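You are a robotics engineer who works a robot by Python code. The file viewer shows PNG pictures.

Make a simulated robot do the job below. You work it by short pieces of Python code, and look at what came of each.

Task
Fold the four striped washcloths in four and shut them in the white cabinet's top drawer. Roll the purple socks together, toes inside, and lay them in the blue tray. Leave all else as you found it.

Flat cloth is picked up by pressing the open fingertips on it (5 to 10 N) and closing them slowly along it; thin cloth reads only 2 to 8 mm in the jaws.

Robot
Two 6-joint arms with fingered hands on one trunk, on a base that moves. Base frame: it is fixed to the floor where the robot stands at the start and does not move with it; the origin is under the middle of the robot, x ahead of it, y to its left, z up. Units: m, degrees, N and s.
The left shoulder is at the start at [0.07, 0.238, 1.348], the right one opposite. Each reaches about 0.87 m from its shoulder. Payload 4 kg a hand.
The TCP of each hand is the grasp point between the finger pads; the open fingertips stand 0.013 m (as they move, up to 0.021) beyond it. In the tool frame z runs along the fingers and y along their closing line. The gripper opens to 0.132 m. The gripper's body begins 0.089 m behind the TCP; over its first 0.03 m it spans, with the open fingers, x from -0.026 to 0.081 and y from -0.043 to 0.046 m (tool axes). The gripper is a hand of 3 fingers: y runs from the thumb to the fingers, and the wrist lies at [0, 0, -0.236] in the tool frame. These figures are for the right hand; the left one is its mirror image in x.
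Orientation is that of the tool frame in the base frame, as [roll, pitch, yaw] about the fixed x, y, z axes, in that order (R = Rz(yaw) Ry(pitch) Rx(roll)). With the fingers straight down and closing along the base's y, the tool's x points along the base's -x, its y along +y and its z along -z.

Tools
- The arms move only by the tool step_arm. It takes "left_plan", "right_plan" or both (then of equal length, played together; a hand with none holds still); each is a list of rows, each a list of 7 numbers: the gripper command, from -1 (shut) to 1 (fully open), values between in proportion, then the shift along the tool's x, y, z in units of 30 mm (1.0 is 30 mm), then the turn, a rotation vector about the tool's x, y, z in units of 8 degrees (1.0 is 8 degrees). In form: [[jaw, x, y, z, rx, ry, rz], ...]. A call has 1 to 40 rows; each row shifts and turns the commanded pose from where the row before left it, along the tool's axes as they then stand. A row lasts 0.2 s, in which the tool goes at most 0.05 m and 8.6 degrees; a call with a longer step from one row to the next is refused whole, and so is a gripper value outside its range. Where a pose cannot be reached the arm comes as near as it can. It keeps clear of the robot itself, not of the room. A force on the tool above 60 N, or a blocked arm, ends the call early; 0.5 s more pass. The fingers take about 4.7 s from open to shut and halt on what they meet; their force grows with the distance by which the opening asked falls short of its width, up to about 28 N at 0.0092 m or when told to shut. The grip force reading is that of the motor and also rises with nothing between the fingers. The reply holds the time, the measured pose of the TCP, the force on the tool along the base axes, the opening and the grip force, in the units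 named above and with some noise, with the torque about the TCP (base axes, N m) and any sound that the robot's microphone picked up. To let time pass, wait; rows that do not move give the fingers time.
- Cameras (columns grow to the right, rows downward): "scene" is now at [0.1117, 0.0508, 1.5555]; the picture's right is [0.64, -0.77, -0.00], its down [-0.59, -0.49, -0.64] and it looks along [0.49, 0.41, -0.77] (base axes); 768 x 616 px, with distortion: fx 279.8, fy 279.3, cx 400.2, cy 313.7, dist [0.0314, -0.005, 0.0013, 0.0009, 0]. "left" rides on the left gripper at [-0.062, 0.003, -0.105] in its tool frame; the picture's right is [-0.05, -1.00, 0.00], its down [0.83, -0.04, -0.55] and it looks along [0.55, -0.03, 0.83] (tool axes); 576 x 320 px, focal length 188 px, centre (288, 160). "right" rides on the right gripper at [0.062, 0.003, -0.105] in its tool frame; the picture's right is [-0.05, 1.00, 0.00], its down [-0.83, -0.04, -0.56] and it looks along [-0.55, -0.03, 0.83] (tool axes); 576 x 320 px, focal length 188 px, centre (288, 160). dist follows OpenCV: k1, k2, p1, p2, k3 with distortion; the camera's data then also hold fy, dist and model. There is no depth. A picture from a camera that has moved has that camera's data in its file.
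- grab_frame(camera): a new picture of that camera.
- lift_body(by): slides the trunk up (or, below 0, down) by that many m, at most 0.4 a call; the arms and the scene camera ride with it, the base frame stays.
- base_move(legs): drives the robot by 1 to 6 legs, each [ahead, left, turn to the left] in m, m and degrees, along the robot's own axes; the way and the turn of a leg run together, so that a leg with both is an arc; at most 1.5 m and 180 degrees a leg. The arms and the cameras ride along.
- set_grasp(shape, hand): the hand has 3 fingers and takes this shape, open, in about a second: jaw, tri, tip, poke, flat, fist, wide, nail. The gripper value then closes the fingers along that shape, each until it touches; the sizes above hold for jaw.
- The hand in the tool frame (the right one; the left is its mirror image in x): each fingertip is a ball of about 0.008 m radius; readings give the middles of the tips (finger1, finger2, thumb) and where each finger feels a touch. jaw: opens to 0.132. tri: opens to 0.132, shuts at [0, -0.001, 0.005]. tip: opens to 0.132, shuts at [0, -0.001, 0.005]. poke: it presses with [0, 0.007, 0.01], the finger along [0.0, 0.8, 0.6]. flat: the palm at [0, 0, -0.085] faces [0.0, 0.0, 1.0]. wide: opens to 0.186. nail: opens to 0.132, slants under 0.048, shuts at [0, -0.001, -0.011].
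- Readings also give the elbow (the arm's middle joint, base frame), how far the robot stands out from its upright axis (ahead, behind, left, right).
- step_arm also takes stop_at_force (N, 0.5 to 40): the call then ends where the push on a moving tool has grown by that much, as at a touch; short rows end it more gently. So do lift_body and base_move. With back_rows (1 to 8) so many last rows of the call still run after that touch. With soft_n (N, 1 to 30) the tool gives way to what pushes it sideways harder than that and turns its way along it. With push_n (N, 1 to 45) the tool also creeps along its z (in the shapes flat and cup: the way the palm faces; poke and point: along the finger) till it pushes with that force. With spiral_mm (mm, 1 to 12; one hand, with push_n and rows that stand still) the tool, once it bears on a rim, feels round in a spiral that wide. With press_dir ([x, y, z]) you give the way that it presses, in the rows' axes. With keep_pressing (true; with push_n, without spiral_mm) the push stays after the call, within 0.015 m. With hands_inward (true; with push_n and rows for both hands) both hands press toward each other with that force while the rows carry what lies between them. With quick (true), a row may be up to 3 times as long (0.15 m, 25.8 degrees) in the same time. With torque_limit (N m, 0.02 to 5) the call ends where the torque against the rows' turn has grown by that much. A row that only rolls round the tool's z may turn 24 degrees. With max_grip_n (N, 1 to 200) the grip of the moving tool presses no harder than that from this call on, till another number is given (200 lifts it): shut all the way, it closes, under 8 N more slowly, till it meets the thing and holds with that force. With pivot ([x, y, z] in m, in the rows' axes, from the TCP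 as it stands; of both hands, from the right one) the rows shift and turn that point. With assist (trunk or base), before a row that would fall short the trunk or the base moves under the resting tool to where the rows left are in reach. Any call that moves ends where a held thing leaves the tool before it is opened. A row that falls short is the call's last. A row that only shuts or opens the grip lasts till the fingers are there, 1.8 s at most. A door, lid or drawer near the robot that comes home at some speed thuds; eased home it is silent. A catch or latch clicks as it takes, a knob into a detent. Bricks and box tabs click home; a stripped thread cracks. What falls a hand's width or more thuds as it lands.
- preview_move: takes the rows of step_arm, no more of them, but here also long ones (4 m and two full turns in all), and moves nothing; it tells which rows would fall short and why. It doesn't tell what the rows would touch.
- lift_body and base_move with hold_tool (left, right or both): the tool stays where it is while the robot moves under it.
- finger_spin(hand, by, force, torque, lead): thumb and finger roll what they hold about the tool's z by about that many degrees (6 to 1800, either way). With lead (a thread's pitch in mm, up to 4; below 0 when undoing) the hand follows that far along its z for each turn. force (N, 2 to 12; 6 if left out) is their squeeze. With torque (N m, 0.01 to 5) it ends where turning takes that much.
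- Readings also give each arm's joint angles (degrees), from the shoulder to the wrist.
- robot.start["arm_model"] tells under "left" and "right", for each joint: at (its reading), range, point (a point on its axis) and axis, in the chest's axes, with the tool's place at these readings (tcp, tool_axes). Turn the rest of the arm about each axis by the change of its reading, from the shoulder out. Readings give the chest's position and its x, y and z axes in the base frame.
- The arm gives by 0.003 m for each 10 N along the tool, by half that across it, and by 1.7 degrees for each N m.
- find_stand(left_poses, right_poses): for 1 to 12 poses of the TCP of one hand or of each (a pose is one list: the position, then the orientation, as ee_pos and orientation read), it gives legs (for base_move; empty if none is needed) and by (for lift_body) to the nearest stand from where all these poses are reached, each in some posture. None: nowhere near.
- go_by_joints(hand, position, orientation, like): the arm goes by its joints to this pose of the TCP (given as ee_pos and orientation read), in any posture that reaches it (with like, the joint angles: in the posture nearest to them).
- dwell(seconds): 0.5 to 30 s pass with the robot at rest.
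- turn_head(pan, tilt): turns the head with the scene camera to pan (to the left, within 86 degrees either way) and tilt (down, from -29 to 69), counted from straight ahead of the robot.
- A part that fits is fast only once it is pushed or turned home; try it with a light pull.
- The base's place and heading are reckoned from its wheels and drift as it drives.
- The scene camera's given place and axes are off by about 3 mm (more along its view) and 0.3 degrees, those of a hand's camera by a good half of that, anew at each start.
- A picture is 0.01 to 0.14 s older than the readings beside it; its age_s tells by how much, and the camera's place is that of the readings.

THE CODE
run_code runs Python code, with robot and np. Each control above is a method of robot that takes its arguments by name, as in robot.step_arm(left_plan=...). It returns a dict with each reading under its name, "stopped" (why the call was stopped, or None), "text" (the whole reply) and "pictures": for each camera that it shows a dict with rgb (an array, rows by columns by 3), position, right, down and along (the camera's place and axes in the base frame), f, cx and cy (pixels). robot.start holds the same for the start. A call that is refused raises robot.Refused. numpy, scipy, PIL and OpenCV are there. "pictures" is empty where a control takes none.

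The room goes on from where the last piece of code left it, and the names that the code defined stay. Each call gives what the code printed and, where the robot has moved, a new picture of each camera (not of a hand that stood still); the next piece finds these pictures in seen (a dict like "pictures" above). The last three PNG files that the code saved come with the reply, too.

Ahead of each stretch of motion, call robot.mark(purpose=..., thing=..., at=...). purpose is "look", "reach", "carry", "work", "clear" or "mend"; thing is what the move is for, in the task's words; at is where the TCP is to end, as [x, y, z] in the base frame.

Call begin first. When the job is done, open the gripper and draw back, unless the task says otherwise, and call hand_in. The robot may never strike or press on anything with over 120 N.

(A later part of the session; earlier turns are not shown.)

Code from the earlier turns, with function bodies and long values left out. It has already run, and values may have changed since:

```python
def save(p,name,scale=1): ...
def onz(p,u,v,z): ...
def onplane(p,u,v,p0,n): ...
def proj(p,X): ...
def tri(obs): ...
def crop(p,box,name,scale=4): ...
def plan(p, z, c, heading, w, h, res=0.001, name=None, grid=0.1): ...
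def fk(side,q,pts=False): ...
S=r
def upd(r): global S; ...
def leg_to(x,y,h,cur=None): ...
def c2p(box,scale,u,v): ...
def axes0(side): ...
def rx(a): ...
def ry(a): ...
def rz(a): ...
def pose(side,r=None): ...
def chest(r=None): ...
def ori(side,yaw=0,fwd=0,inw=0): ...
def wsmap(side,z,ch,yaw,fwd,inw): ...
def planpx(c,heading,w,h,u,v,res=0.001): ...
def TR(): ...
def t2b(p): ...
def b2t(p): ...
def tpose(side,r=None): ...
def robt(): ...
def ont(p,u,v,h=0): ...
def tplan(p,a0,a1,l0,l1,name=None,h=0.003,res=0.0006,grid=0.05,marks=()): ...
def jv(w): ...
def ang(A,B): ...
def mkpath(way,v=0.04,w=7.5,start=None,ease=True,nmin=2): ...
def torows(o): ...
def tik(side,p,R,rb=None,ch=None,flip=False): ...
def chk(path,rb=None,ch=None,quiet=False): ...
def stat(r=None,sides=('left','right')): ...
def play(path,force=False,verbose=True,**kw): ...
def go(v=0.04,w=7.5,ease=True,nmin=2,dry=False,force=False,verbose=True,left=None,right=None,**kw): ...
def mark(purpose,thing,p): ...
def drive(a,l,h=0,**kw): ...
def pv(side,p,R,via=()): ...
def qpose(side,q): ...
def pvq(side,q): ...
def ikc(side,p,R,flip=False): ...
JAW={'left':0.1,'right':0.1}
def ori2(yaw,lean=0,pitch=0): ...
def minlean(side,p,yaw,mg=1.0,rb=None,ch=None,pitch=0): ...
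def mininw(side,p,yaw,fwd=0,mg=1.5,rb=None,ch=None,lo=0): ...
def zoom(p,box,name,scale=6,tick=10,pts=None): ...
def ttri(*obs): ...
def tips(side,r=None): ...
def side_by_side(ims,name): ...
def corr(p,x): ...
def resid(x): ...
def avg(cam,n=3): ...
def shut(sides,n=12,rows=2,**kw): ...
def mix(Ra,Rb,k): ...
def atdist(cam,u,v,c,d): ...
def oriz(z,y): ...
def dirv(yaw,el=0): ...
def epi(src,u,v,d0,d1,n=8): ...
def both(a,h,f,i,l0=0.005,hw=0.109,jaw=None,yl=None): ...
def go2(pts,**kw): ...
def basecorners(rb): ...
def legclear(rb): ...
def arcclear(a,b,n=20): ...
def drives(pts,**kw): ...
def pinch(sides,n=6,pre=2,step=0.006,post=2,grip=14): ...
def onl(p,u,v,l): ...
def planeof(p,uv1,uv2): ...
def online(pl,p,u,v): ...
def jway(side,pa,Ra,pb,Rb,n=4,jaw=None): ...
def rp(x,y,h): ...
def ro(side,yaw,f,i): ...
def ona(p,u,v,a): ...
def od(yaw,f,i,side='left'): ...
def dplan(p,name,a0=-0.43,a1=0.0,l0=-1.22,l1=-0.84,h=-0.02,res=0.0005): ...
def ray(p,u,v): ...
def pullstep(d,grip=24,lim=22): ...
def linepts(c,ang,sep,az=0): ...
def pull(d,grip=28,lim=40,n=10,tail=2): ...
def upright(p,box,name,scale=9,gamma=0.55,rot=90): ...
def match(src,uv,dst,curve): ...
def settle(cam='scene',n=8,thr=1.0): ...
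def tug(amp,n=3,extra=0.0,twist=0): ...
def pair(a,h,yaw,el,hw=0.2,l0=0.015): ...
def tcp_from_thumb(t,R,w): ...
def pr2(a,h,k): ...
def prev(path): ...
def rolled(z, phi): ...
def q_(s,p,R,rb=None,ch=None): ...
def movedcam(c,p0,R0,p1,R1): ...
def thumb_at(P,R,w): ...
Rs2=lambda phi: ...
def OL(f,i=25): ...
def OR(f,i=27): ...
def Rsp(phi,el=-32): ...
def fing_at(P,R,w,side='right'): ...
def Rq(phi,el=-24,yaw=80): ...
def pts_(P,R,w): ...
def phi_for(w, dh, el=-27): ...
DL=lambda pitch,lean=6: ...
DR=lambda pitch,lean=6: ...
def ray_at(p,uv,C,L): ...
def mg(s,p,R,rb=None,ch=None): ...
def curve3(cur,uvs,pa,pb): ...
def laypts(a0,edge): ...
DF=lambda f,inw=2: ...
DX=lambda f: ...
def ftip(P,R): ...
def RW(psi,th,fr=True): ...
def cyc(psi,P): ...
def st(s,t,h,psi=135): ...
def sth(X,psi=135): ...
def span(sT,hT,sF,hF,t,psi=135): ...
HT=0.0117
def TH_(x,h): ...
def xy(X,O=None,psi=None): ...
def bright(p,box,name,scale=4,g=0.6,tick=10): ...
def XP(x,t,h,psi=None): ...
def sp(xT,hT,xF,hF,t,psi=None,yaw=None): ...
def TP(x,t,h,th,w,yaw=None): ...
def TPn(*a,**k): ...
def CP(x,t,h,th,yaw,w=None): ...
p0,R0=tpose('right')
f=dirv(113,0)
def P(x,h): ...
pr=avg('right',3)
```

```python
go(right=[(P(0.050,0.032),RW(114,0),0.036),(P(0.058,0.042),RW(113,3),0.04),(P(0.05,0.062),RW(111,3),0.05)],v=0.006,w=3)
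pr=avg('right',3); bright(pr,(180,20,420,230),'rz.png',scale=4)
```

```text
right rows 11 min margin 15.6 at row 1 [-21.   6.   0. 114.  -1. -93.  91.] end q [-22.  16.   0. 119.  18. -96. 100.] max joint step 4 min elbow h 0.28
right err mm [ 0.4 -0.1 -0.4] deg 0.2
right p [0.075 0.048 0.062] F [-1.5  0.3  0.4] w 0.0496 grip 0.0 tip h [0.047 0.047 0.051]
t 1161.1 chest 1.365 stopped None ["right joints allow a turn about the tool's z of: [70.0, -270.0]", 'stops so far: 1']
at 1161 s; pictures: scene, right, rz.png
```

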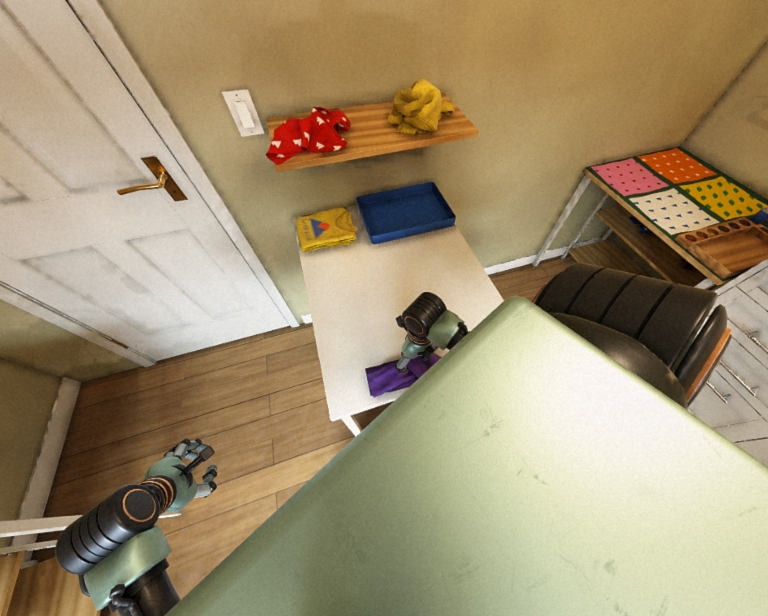

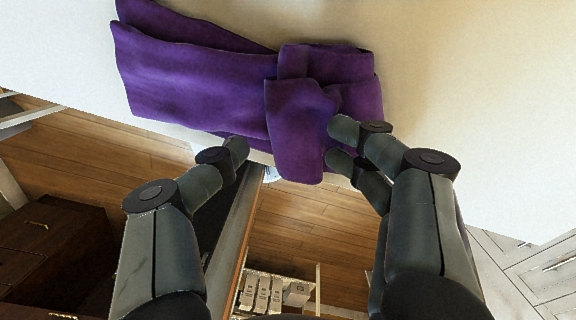

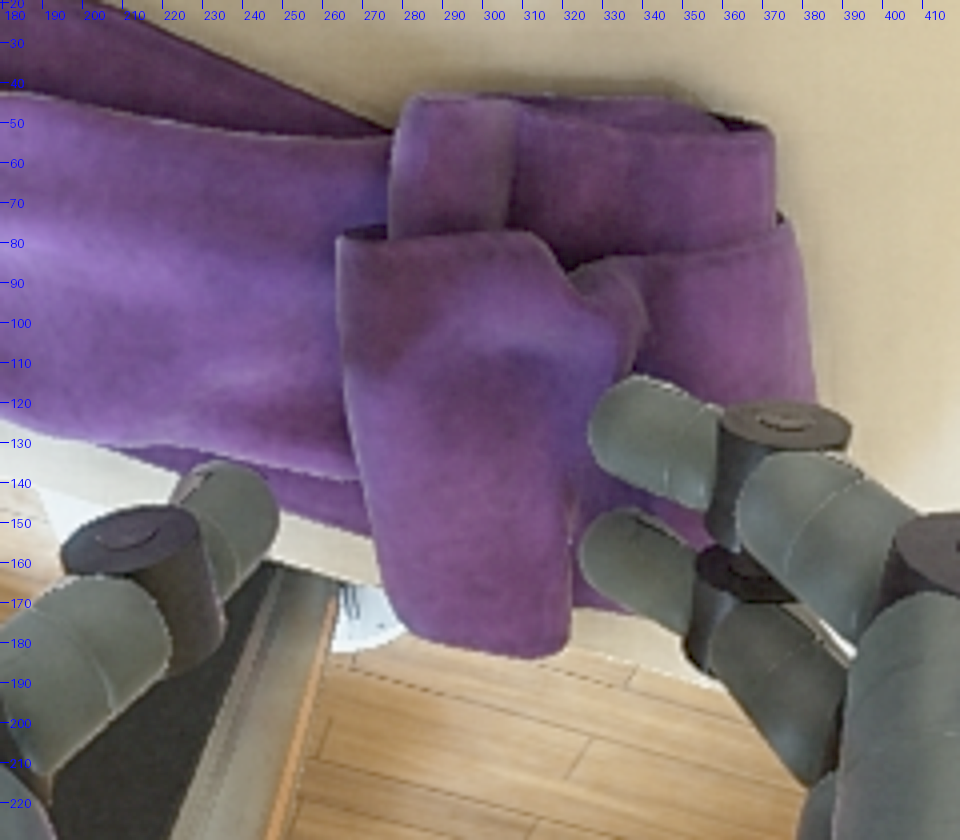

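```python
ps=avg('scene',5)
bright(ps,(355,320,455,410),'sz.png',scale=10)
tplan(ps,-0.02,0.25,-0.12,0.22,'plan.png',0.008,0.0004,grid=0.02)
tplan(pr,-0.02,0.25,-0.12,0.22,'plan2.png',0.008,0.0004,grid=0.02)
```

```text
at 1161 s; pictures: sz.png, plan.png, plan2.png
```

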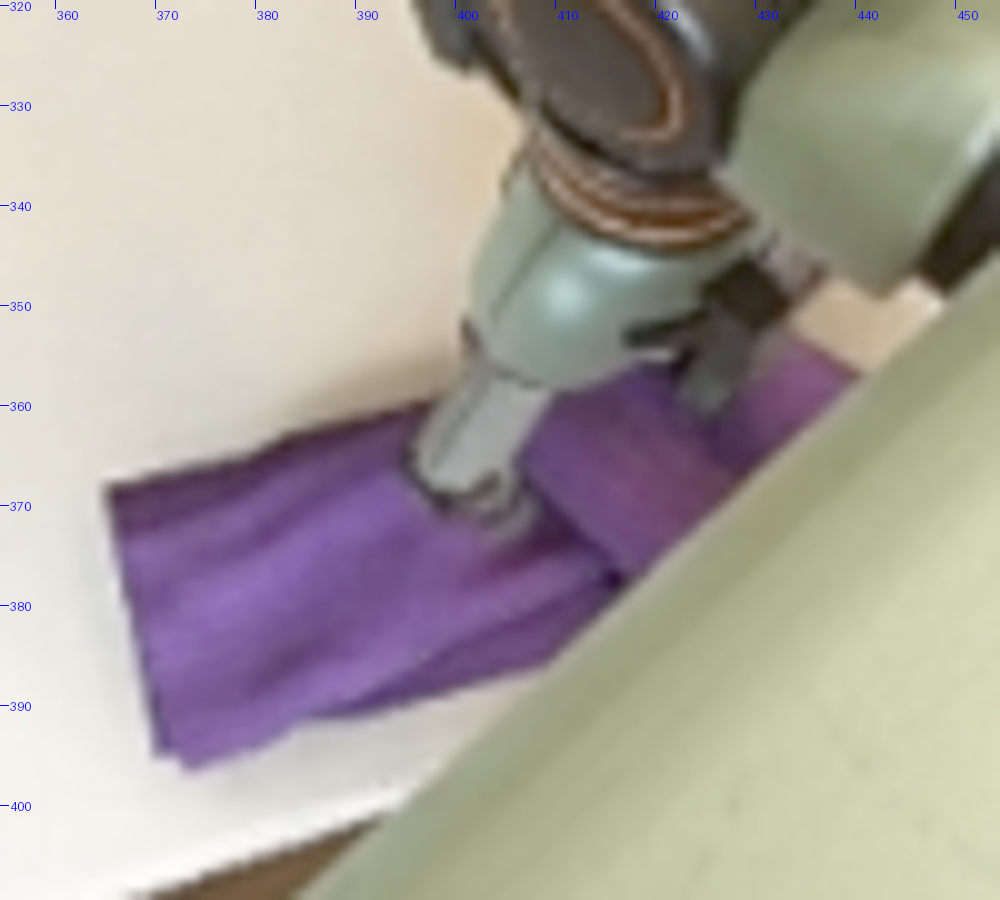

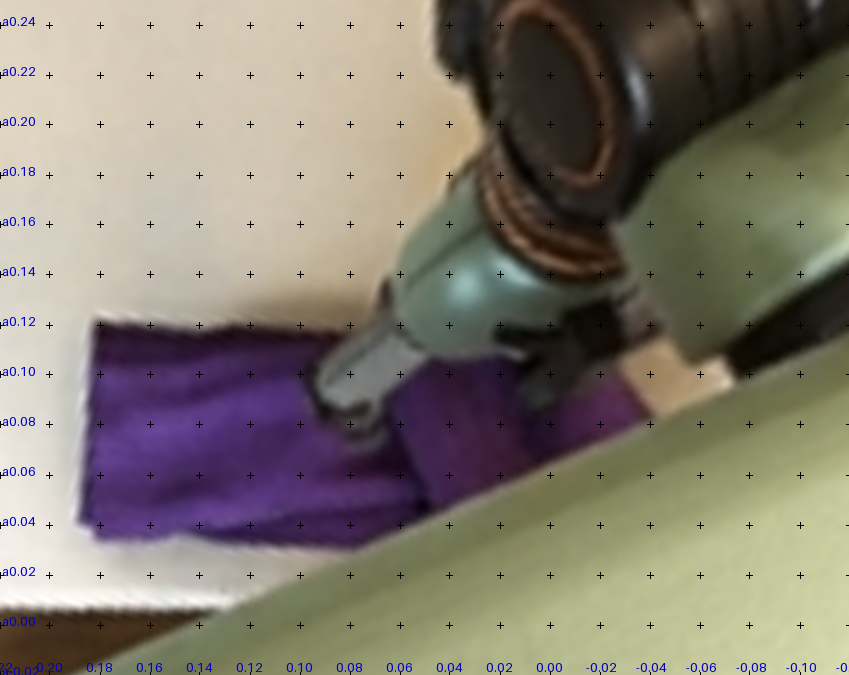

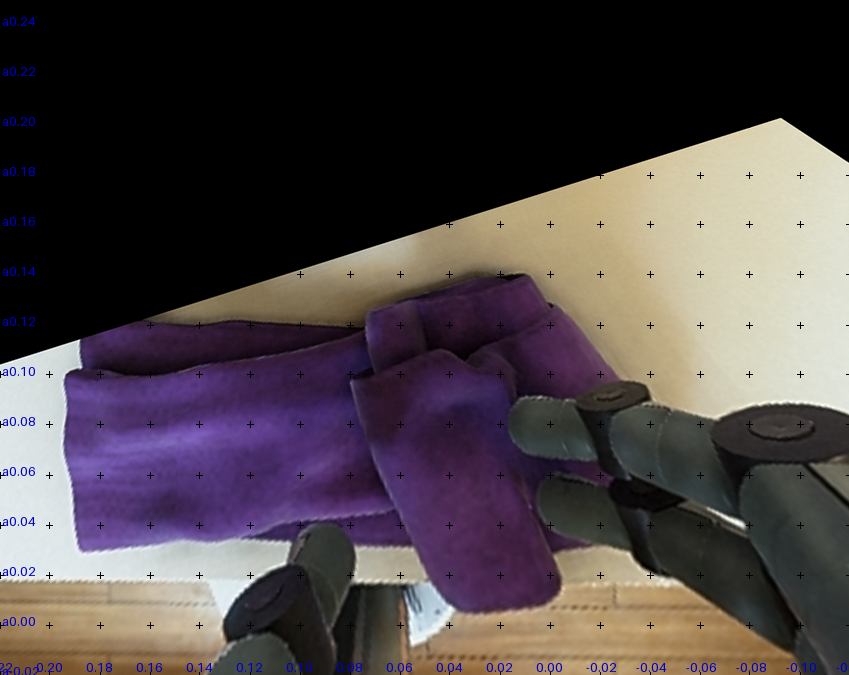

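```python
O=np.array([0.092,-0.030,0.0]); PSI=115
pre=sp(0.048,0.058,-0.022,0.050,0.0)
print(pre[0],pre[2],mg('right',pre[0],pre[1]))
mark('reach','purple socks',sp(0.048,0.022,-0.018,HT,0.0)[0])
go(right=[pre],v=0.012,w=4)
pr=avg('right',4); bright(pr,(160,10,420,220),'rz.png',scale=4)
tplan(pr,-0.02,0.25,-0.12,0.22,'plan2.png',0.015,0.0004,grid=0.02)
print(tips('right'))
```

```text
[ 0.087 -0.019  0.058] 0.05345565981523416 28
right rows 8 min margin 19.6 at row 1 [-22.  17.   0. 119.  19. -95. 101.] end q [-27.  39.   0. 116.  40. -82. 104.] max joint step 4 min elbow h 0.29
right err mm [ 0.5  0.3 -0.5] deg 0.2
right p [ 0.087 -0.019  0.058] F [-1.3  0.4  0.4] w 0.0524 grip 0.0 tip h [0.042 0.042 0.049]
t 1163.8 chest 1.365 stopped None ["right joints allow a turn about the tool's z of: [60.0, -270.0]", 'stops so far: 1']
[[ 0.112 -0.044  0.05 ]
 [ 0.09  -0.054  0.049]
 [ 0.072  0.013  0.057]]
at 1164 s; pictures: scene, right, rz.png, plan2.png
```

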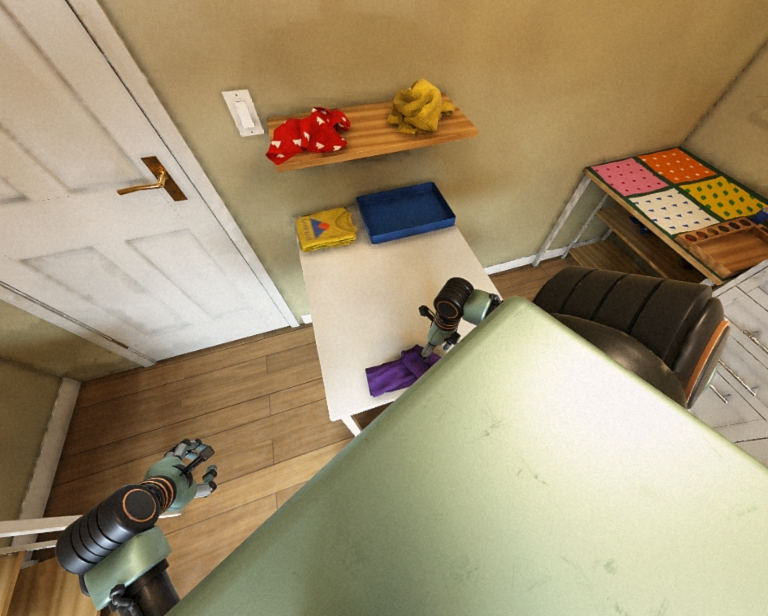

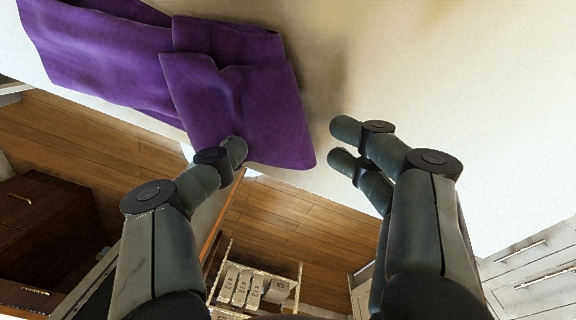

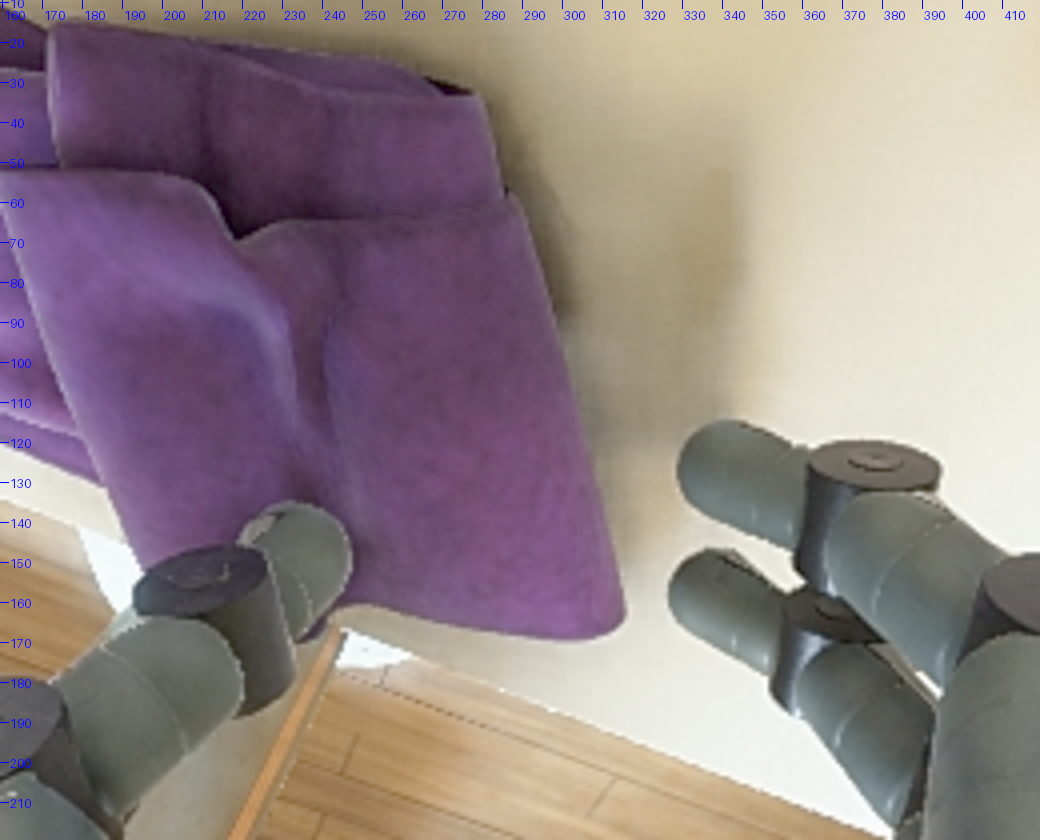

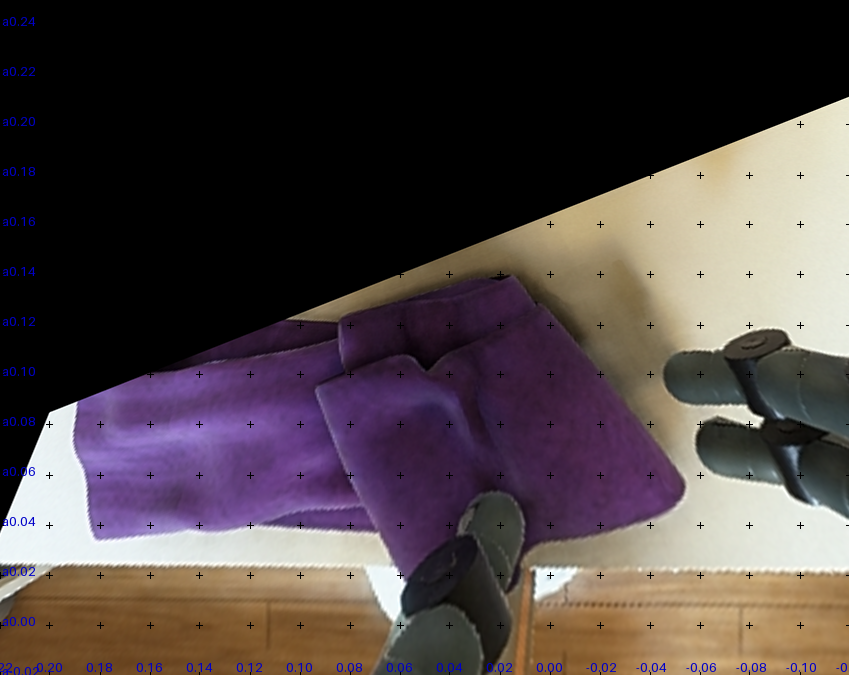

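```python
ps=avg('scene',6)
bright(ps,(385,330,455,400),'sz.png',scale=13,tick=5)
tplan(ps,-0.02,0.25,-0.12,0.22,'plan.png',0.015,0.0004,grid=0.02)
for uv in [(158,52),(172,15),(218,69),(286,58),(315,163),(279,33),(203,54),(240,165)]:
    print(uv,[np.round(ont(pr,*uv,h),3)[:2].tolist() for h in (0.01,0.025,0.04)])
```

```text
(158, 52) [[0.094, 0.097], [0.099, 0.087], [0.105, 0.077]]
(172, 15) [[0.122, 0.088], [0.124, 0.079], [0.127, 0.07]]
(218, 69) [[0.101, 0.052], [0.105, 0.046], [0.11, 0.041]]
(286, 58) [[0.128, 0.006], [0.13, 0.005], [0.132, 0.004]]
(315, 163) [[0.054, -0.054], [0.064, -0.049], [0.073, -0.044]]
(279, 33) [[0.14, 0.016], [0.141, 0.014], [0.142, 0.012]]
(203, 54) [[0.106, 0.064], [0.11, 0.058], [0.114, 0.051]]
(240, 165) [[0.018, 0.014], [0.031, 0.012], [0.044, 0.01]]
at 1164 s; pictures: sz.png, plan.png
```

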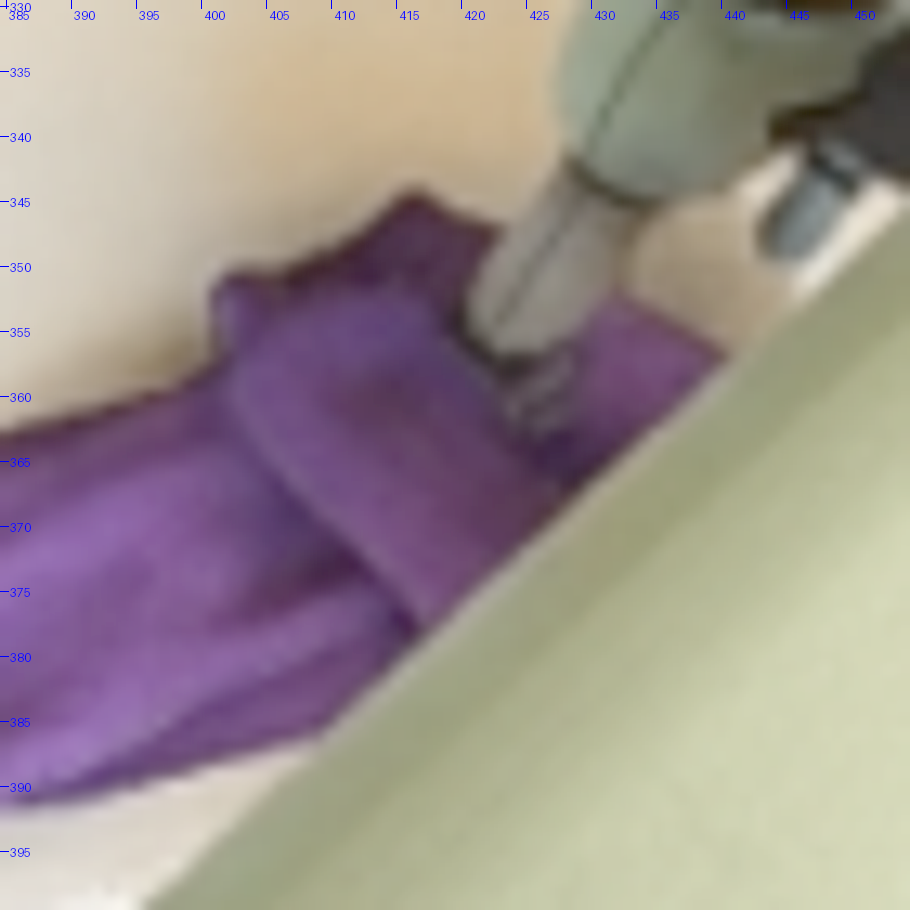

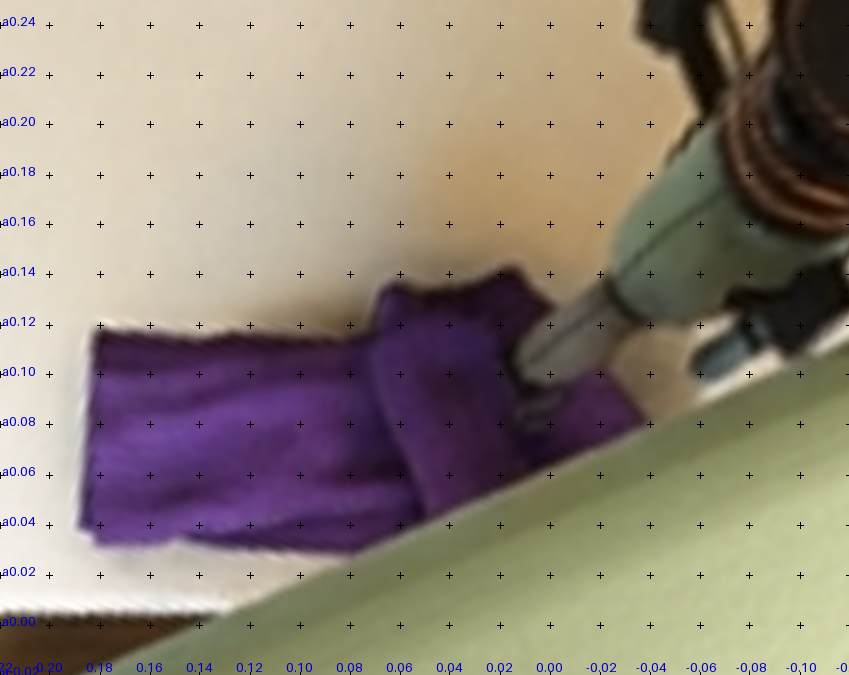

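```python
O=np.array([0.094,-0.023,0.0]); PSI=119
mark('reach','purple socks',sp(0.045,0.021,-0.02,HT,0.0)[0])
F0=np.array(S['right']['force']) if 'force' in S.get('right',{}) else None
go(right=[sp(0.045,0.036,-0.023,0.027,0.0),sp(0.045,0.0215,-0.021,HT+0.001,0.0)],v=[0.008,0.004],w=3)
print(tips('right'))
print([l for l in S['text'].split('\n') if 'touch' in l or 'feel' in l][:5] if 'text' in S else S.keys())
pr=avg('right',3); bright(pr,(160,30,420,240),'rz.png',scale=4)
```

```text
right rows 9 min margin 28.8 at row 1 [-27.  38.   0. 115.  39. -83. 102.] end q [-24.  32.   0. 109.  36. -81.  93.] max joint step 3 min elbow h 0.33
right err mm [-0.3  0.5  1.3] deg 0.4
right p [ 0.088 -0.013  0.023] F [-1.1  0.4  2.2] w 0.0498 grip 0.1 tip h [0.006 0.006 0.015]
t 1165.8 chest 1.365 stopped None ["right joints allow a turn about the tool's z of: [70.0, -260.0]", 'stops so far: 1']
[[ 0.115 -0.036  0.014]
 [ 0.094 -0.047  0.014]
 [ 0.071  0.017  0.023]]
[]
at 1166 s; pictures: scene, right, rz.png
```

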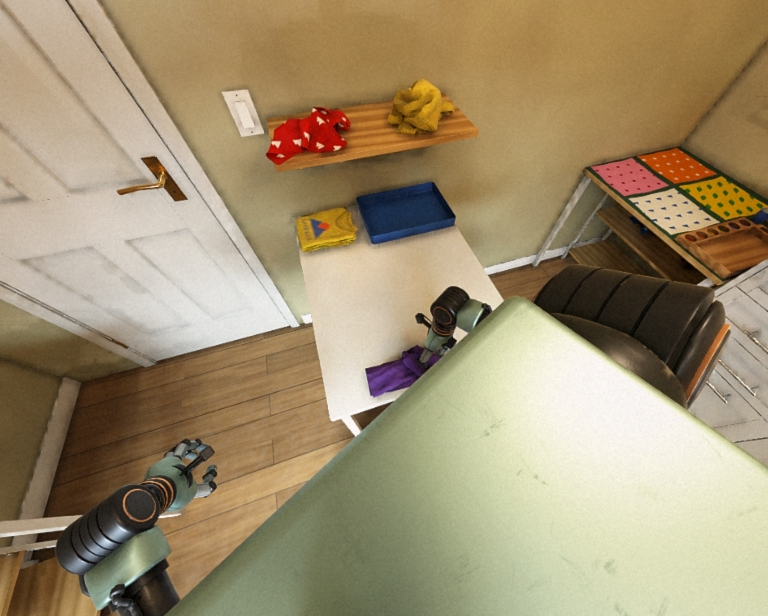

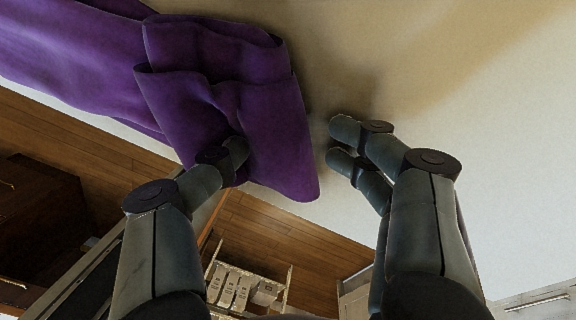

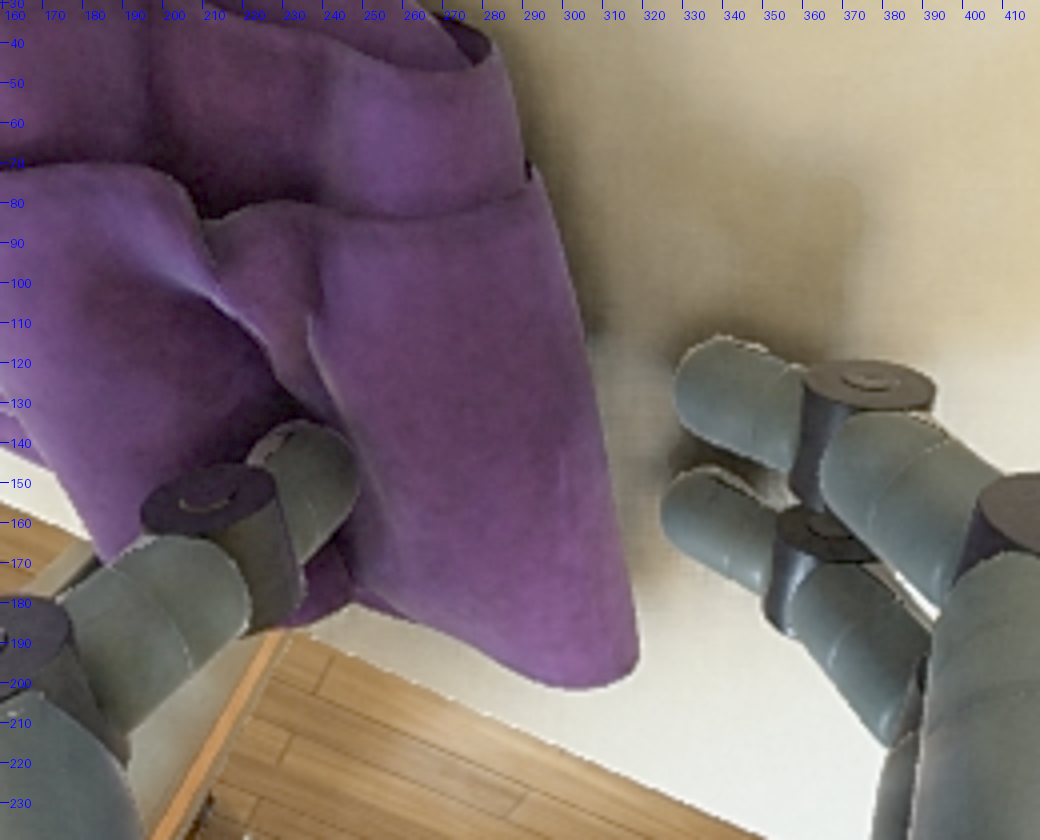

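```python
mark('work','purple socks',sp(0.045,0.0215,0.012,HT,0.0)[0])
go(right=[sp(0.045,0.0212,-0.010,HT,0.0),sp(0.045,0.0212,0.0,HT,0.0),sp(0.045,0.0212,0.010,HT,0.0)],v=0.0025,w=2)
print(tips('right'))
pr=avg('right',3); bright(pr,(160,30,420,240),'rz.png',scale=4)
```

```text
right rows 8 min margin 34.1 at row 1 [-25.  32.   0. 109.  37. -81.  93.] end q [-24.  33.   0. 106.  45. -79.  91.] max joint step 2 min elbow h 0.33
right err mm [-0.4 -0.  -0.4] deg 0.0
right p [ 0.081 -0.     0.02 ] F [-1.5  0.6  3.2] w 0.0196 grip 7.7 tip h [0.004 0.005 0.013]
t 1167.9 chest 1.365 stopped None ["right joints allow a turn about the tool's z of: [80.0, -260.0]", 'stops so far: 1']
[[ 0.098 -0.007  0.012]
 [ 0.076 -0.017  0.013]
 [ 0.075  0.011  0.02 ]]
at 1168 s; pictures: scene, right, rz.png
```

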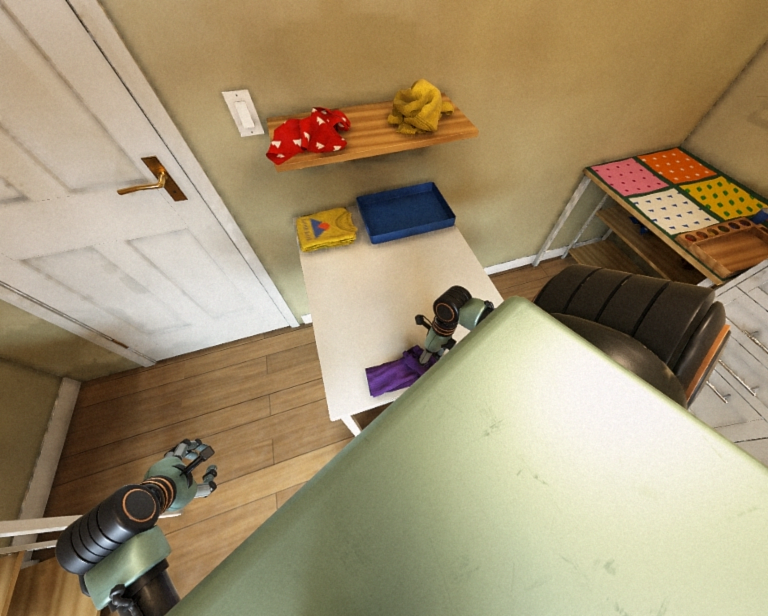

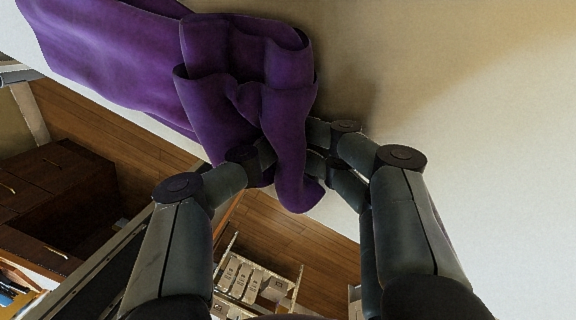

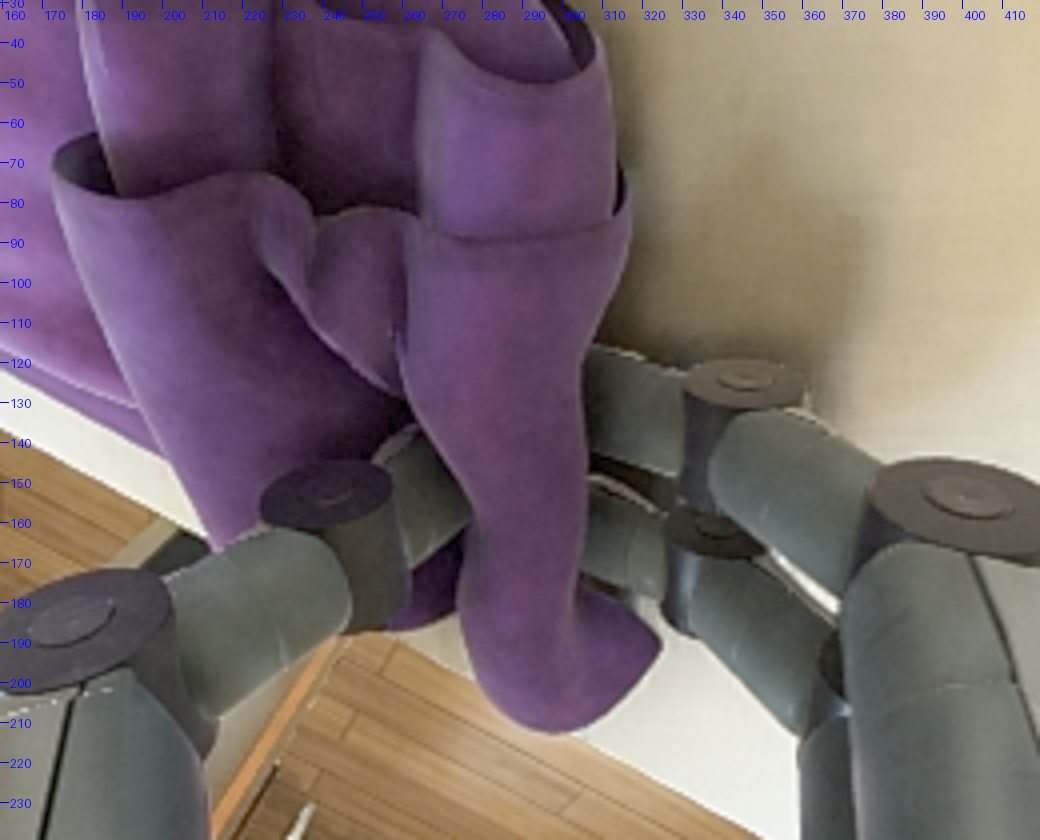

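```python
shut(['right'],10)
print(tips('right'))
for p,yaw,th in [((0.15,-0.16,0.06),132,10),((0.15,-0.16,0.06),132,0),((0.135,-0.11,0.09),112,-10),((0.113,-0.045,0.04),92,-20),((0.113,-0.045,0.04),92,-30),((0.113,-0.045,0.04),92,-40),((0.13,-0.08,0.04),95,-40)]:
    print(p,yaw,th,mg('right',np.array(p),RW(yaw,th)), q_('right',np.array(p),RW(yaw,th)))
```

```text
right p [ 0.081 -0.     0.021] F [-1.8  0.6  3.7] w 0.0151 grip 9.4 tip h [0.005 0.006 0.013]
t 1168.8 chest 1.365 stopped None ['left_mean force: [-0.54, 0.01, 0.97]', 'right_mean force: [0.01, -1.48, 3.95]', "right joints allow a turn about the tool's z of: [80.0, -260.0]", 'stops so far: 1']
[[ 0.097 -0.005  0.013]
 [ 0.076 -0.016  0.014]
 [ 0.075  0.011  0.021]]
(0.15, -0.16, 0.06) 132 10 36 [-30  65   0  93  74 -65  70] m36
(0.15, -0.16, 0.06) 132 0 31 [-35  66   0 102  60 -60  83] m31
(0.135, -0.11, 0.09) 112 -10 28 [-30  55   0 116  37 -81 115] m28
(0.113, -0.045, 0.04) 92 -20 15 [ -16   15    0  108   -3 -100  114] m15
(0.113, -0.045, 0.04) 92 -30 13 [ -13    7    0  104  -22 -102  110] m13
(0.113, -0.045, 0.04) 92 -40 9 [ -11    0    0   98  -38 -101  108] m9
(0.13, -0.08, 0.04) 95 -40 16 [-12   7   0  98 -31 -99 107] m16
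at 1169 s; pictures: scene
```

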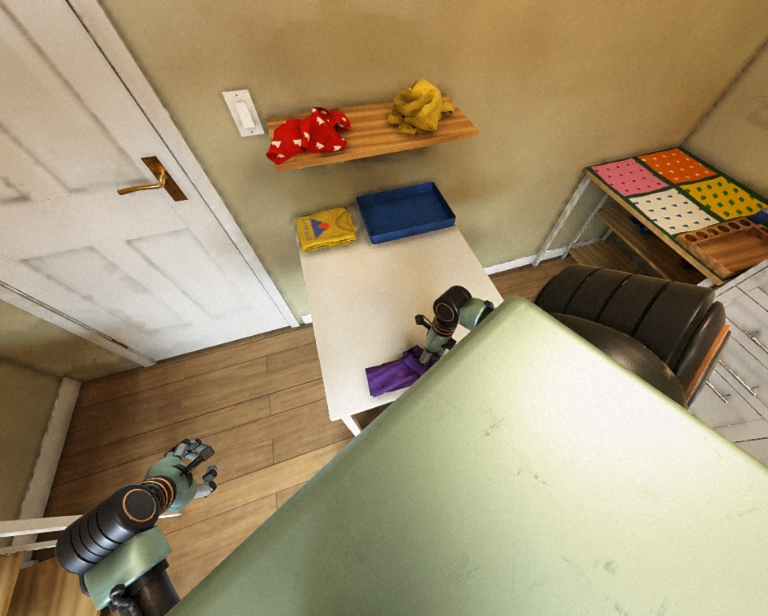

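```python
mark('work','purple socks',(0.185,-0.15,0.07))
go(right=[((0.089,-0.012,0.036),RW(120,14),None),((0.125,-0.065,0.052),RW(126,12),None),((0.185,-0.15,0.068),RW(136,8),None)],v=0.014,w=4)
print(tips('right'))
pr=avg('right',3); ps=avg('scene',4)
tplan(ps,0.0,0.3,-0.25,0.15,'plan.png',0.008,0.0005,grid=0.02)
tplan(pr,0.0,0.3,-0.25,0.15,'plan2.png',0.008,0.0005,grid=0.02)
bright(pr,(130,10,420,240),'rz.png',scale=3)
```

```text
right rows 16 min margin 35.8 at row 1 [-24.  35.   0. 107.  46. -79.  91.] end q [-19.  59.   0.  90.  66. -74.  65.] max joint step 3 min elbow h 0.33
right err mm [-0.7 -0.4 -0.3] deg 0.4
right p [ 0.184 -0.15   0.068] F [-1.3  0.5  0.3] w 0.0146 grip 9.6 tip h [0.054 0.054 0.059]
t 1173.3 chest 1.365 stopped None ["right joints allow a turn about the tool's z of: [100.0, -230.0]", 'stops so far: 1']
[[ 0.202 -0.15   0.062]
 [ 0.185 -0.167  0.062]
 [ 0.176 -0.142  0.067]]
at 1173 s; pictures: scene, right, plan.png, plan2.png, rz.png
```

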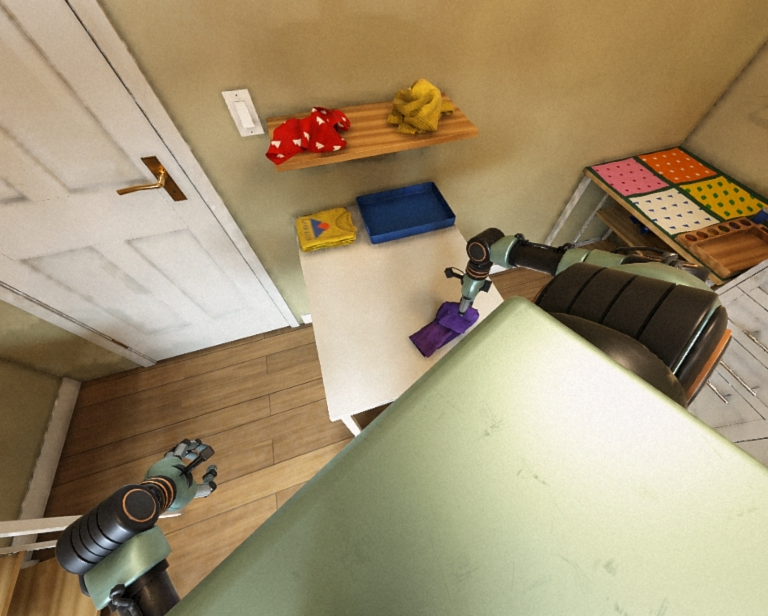

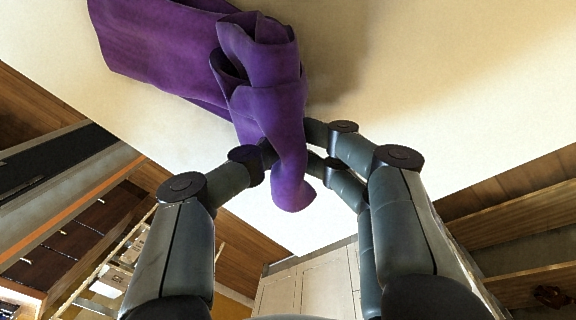

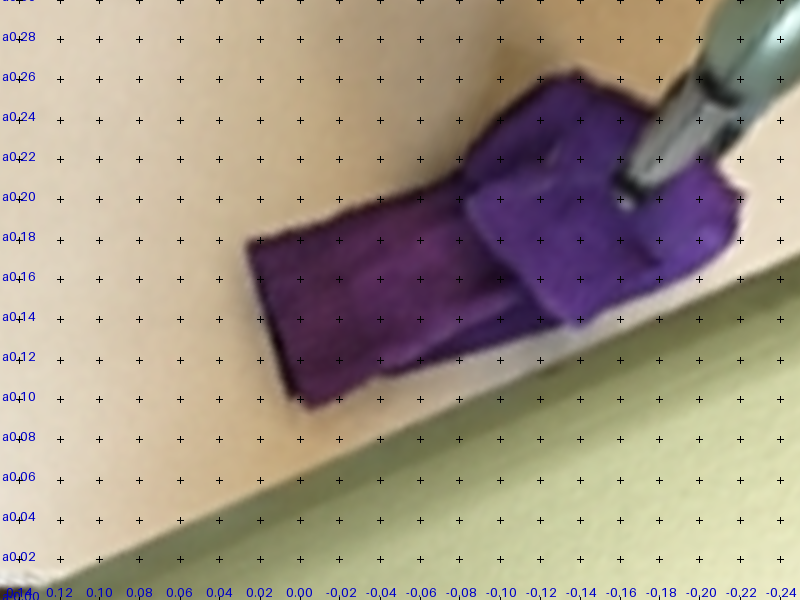

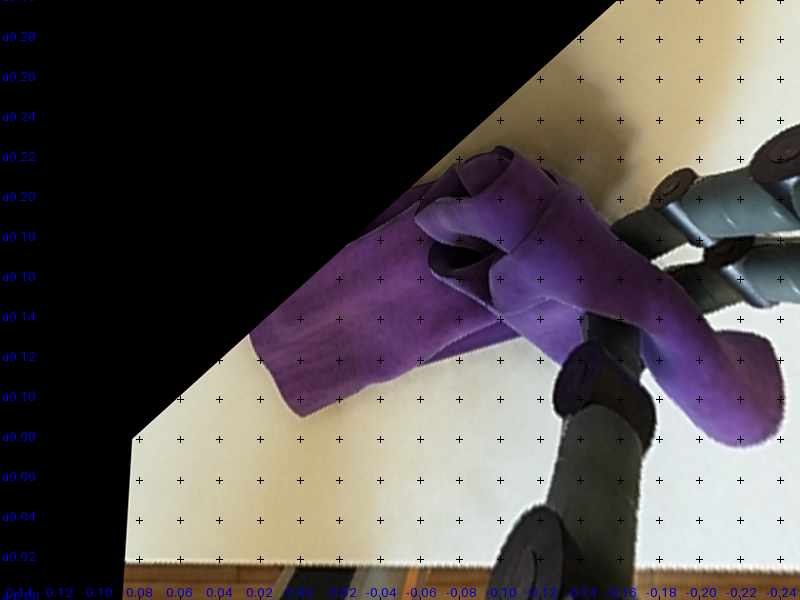

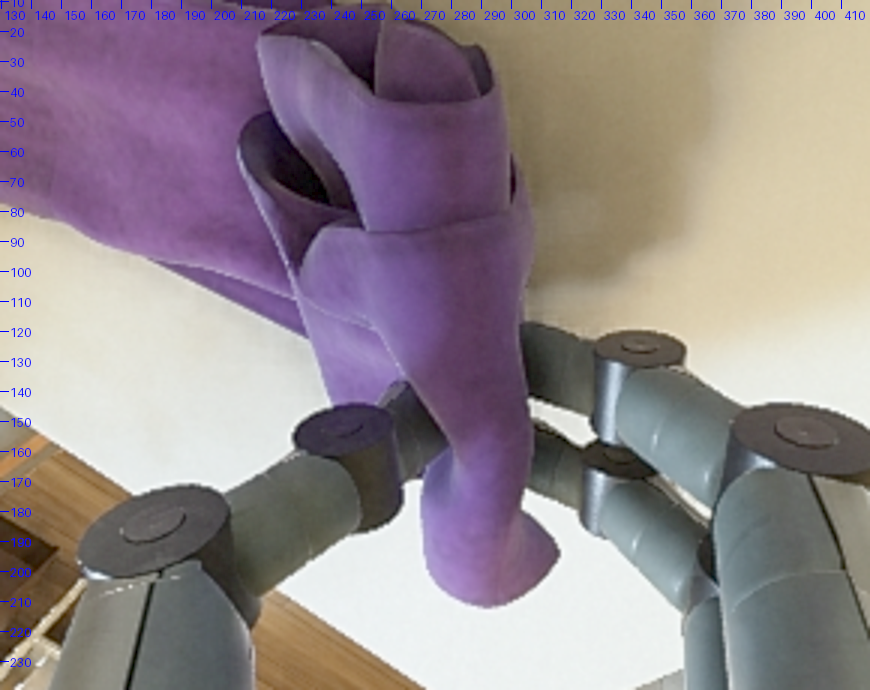

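```python
O=np.array([0.184,-0.150,0.0]); PSI=112
mark('work','purple socks',XP(0.112,0,0.048))
go(right=[CP(0.022,0,0.081,0,128),CP(0.055,0,0.083,-12,116),CP(0.085,0,0.072,-24,105),CP(0.106,0,0.056,-32,98)],v=0.009,w=4)
print(tips('right'))
pr=avg('right',3); ps=avg('scene',4)
tplan(ps,0.0,0.3,-0.25,0.15,'plan.png',0.008,0.0005,grid=0.02)
tplan(pr,0.0,0.3,-0.25,0.15,'plan2.png',0.008,0.0005,grid=0.02)
bright(pr,(170,10,420,240),'rz.png',scale=4)
```

```text
right rows 17 min margin 13.5 at row 15 [ -12.   13.    0.  107.  -16. -101.  102.] end q [ -11.    8.    0.  104.  -23. -101.  103.] max joint step 8 min elbow h 0.27
right err mm [0.2 0.6 0.6] deg 0.3
right p [ 0.144 -0.051  0.057] F [-1.3  0.6  0.4] w 0.0132 grip 10.0 tip h [0.052 0.052 0.04 ]
t 1177.3 chest 1.365 stopped None ["right joints allow a turn about the tool's z of: [60.0, -270.0]", 'stops so far: 1']
[[ 0.159 -0.062  0.06 ]
 [ 0.135 -0.065  0.06 ]
 [ 0.142 -0.042  0.048]]
at 1177 s; pictures: scene, right, plan.png, plan2.png, rz.png
```

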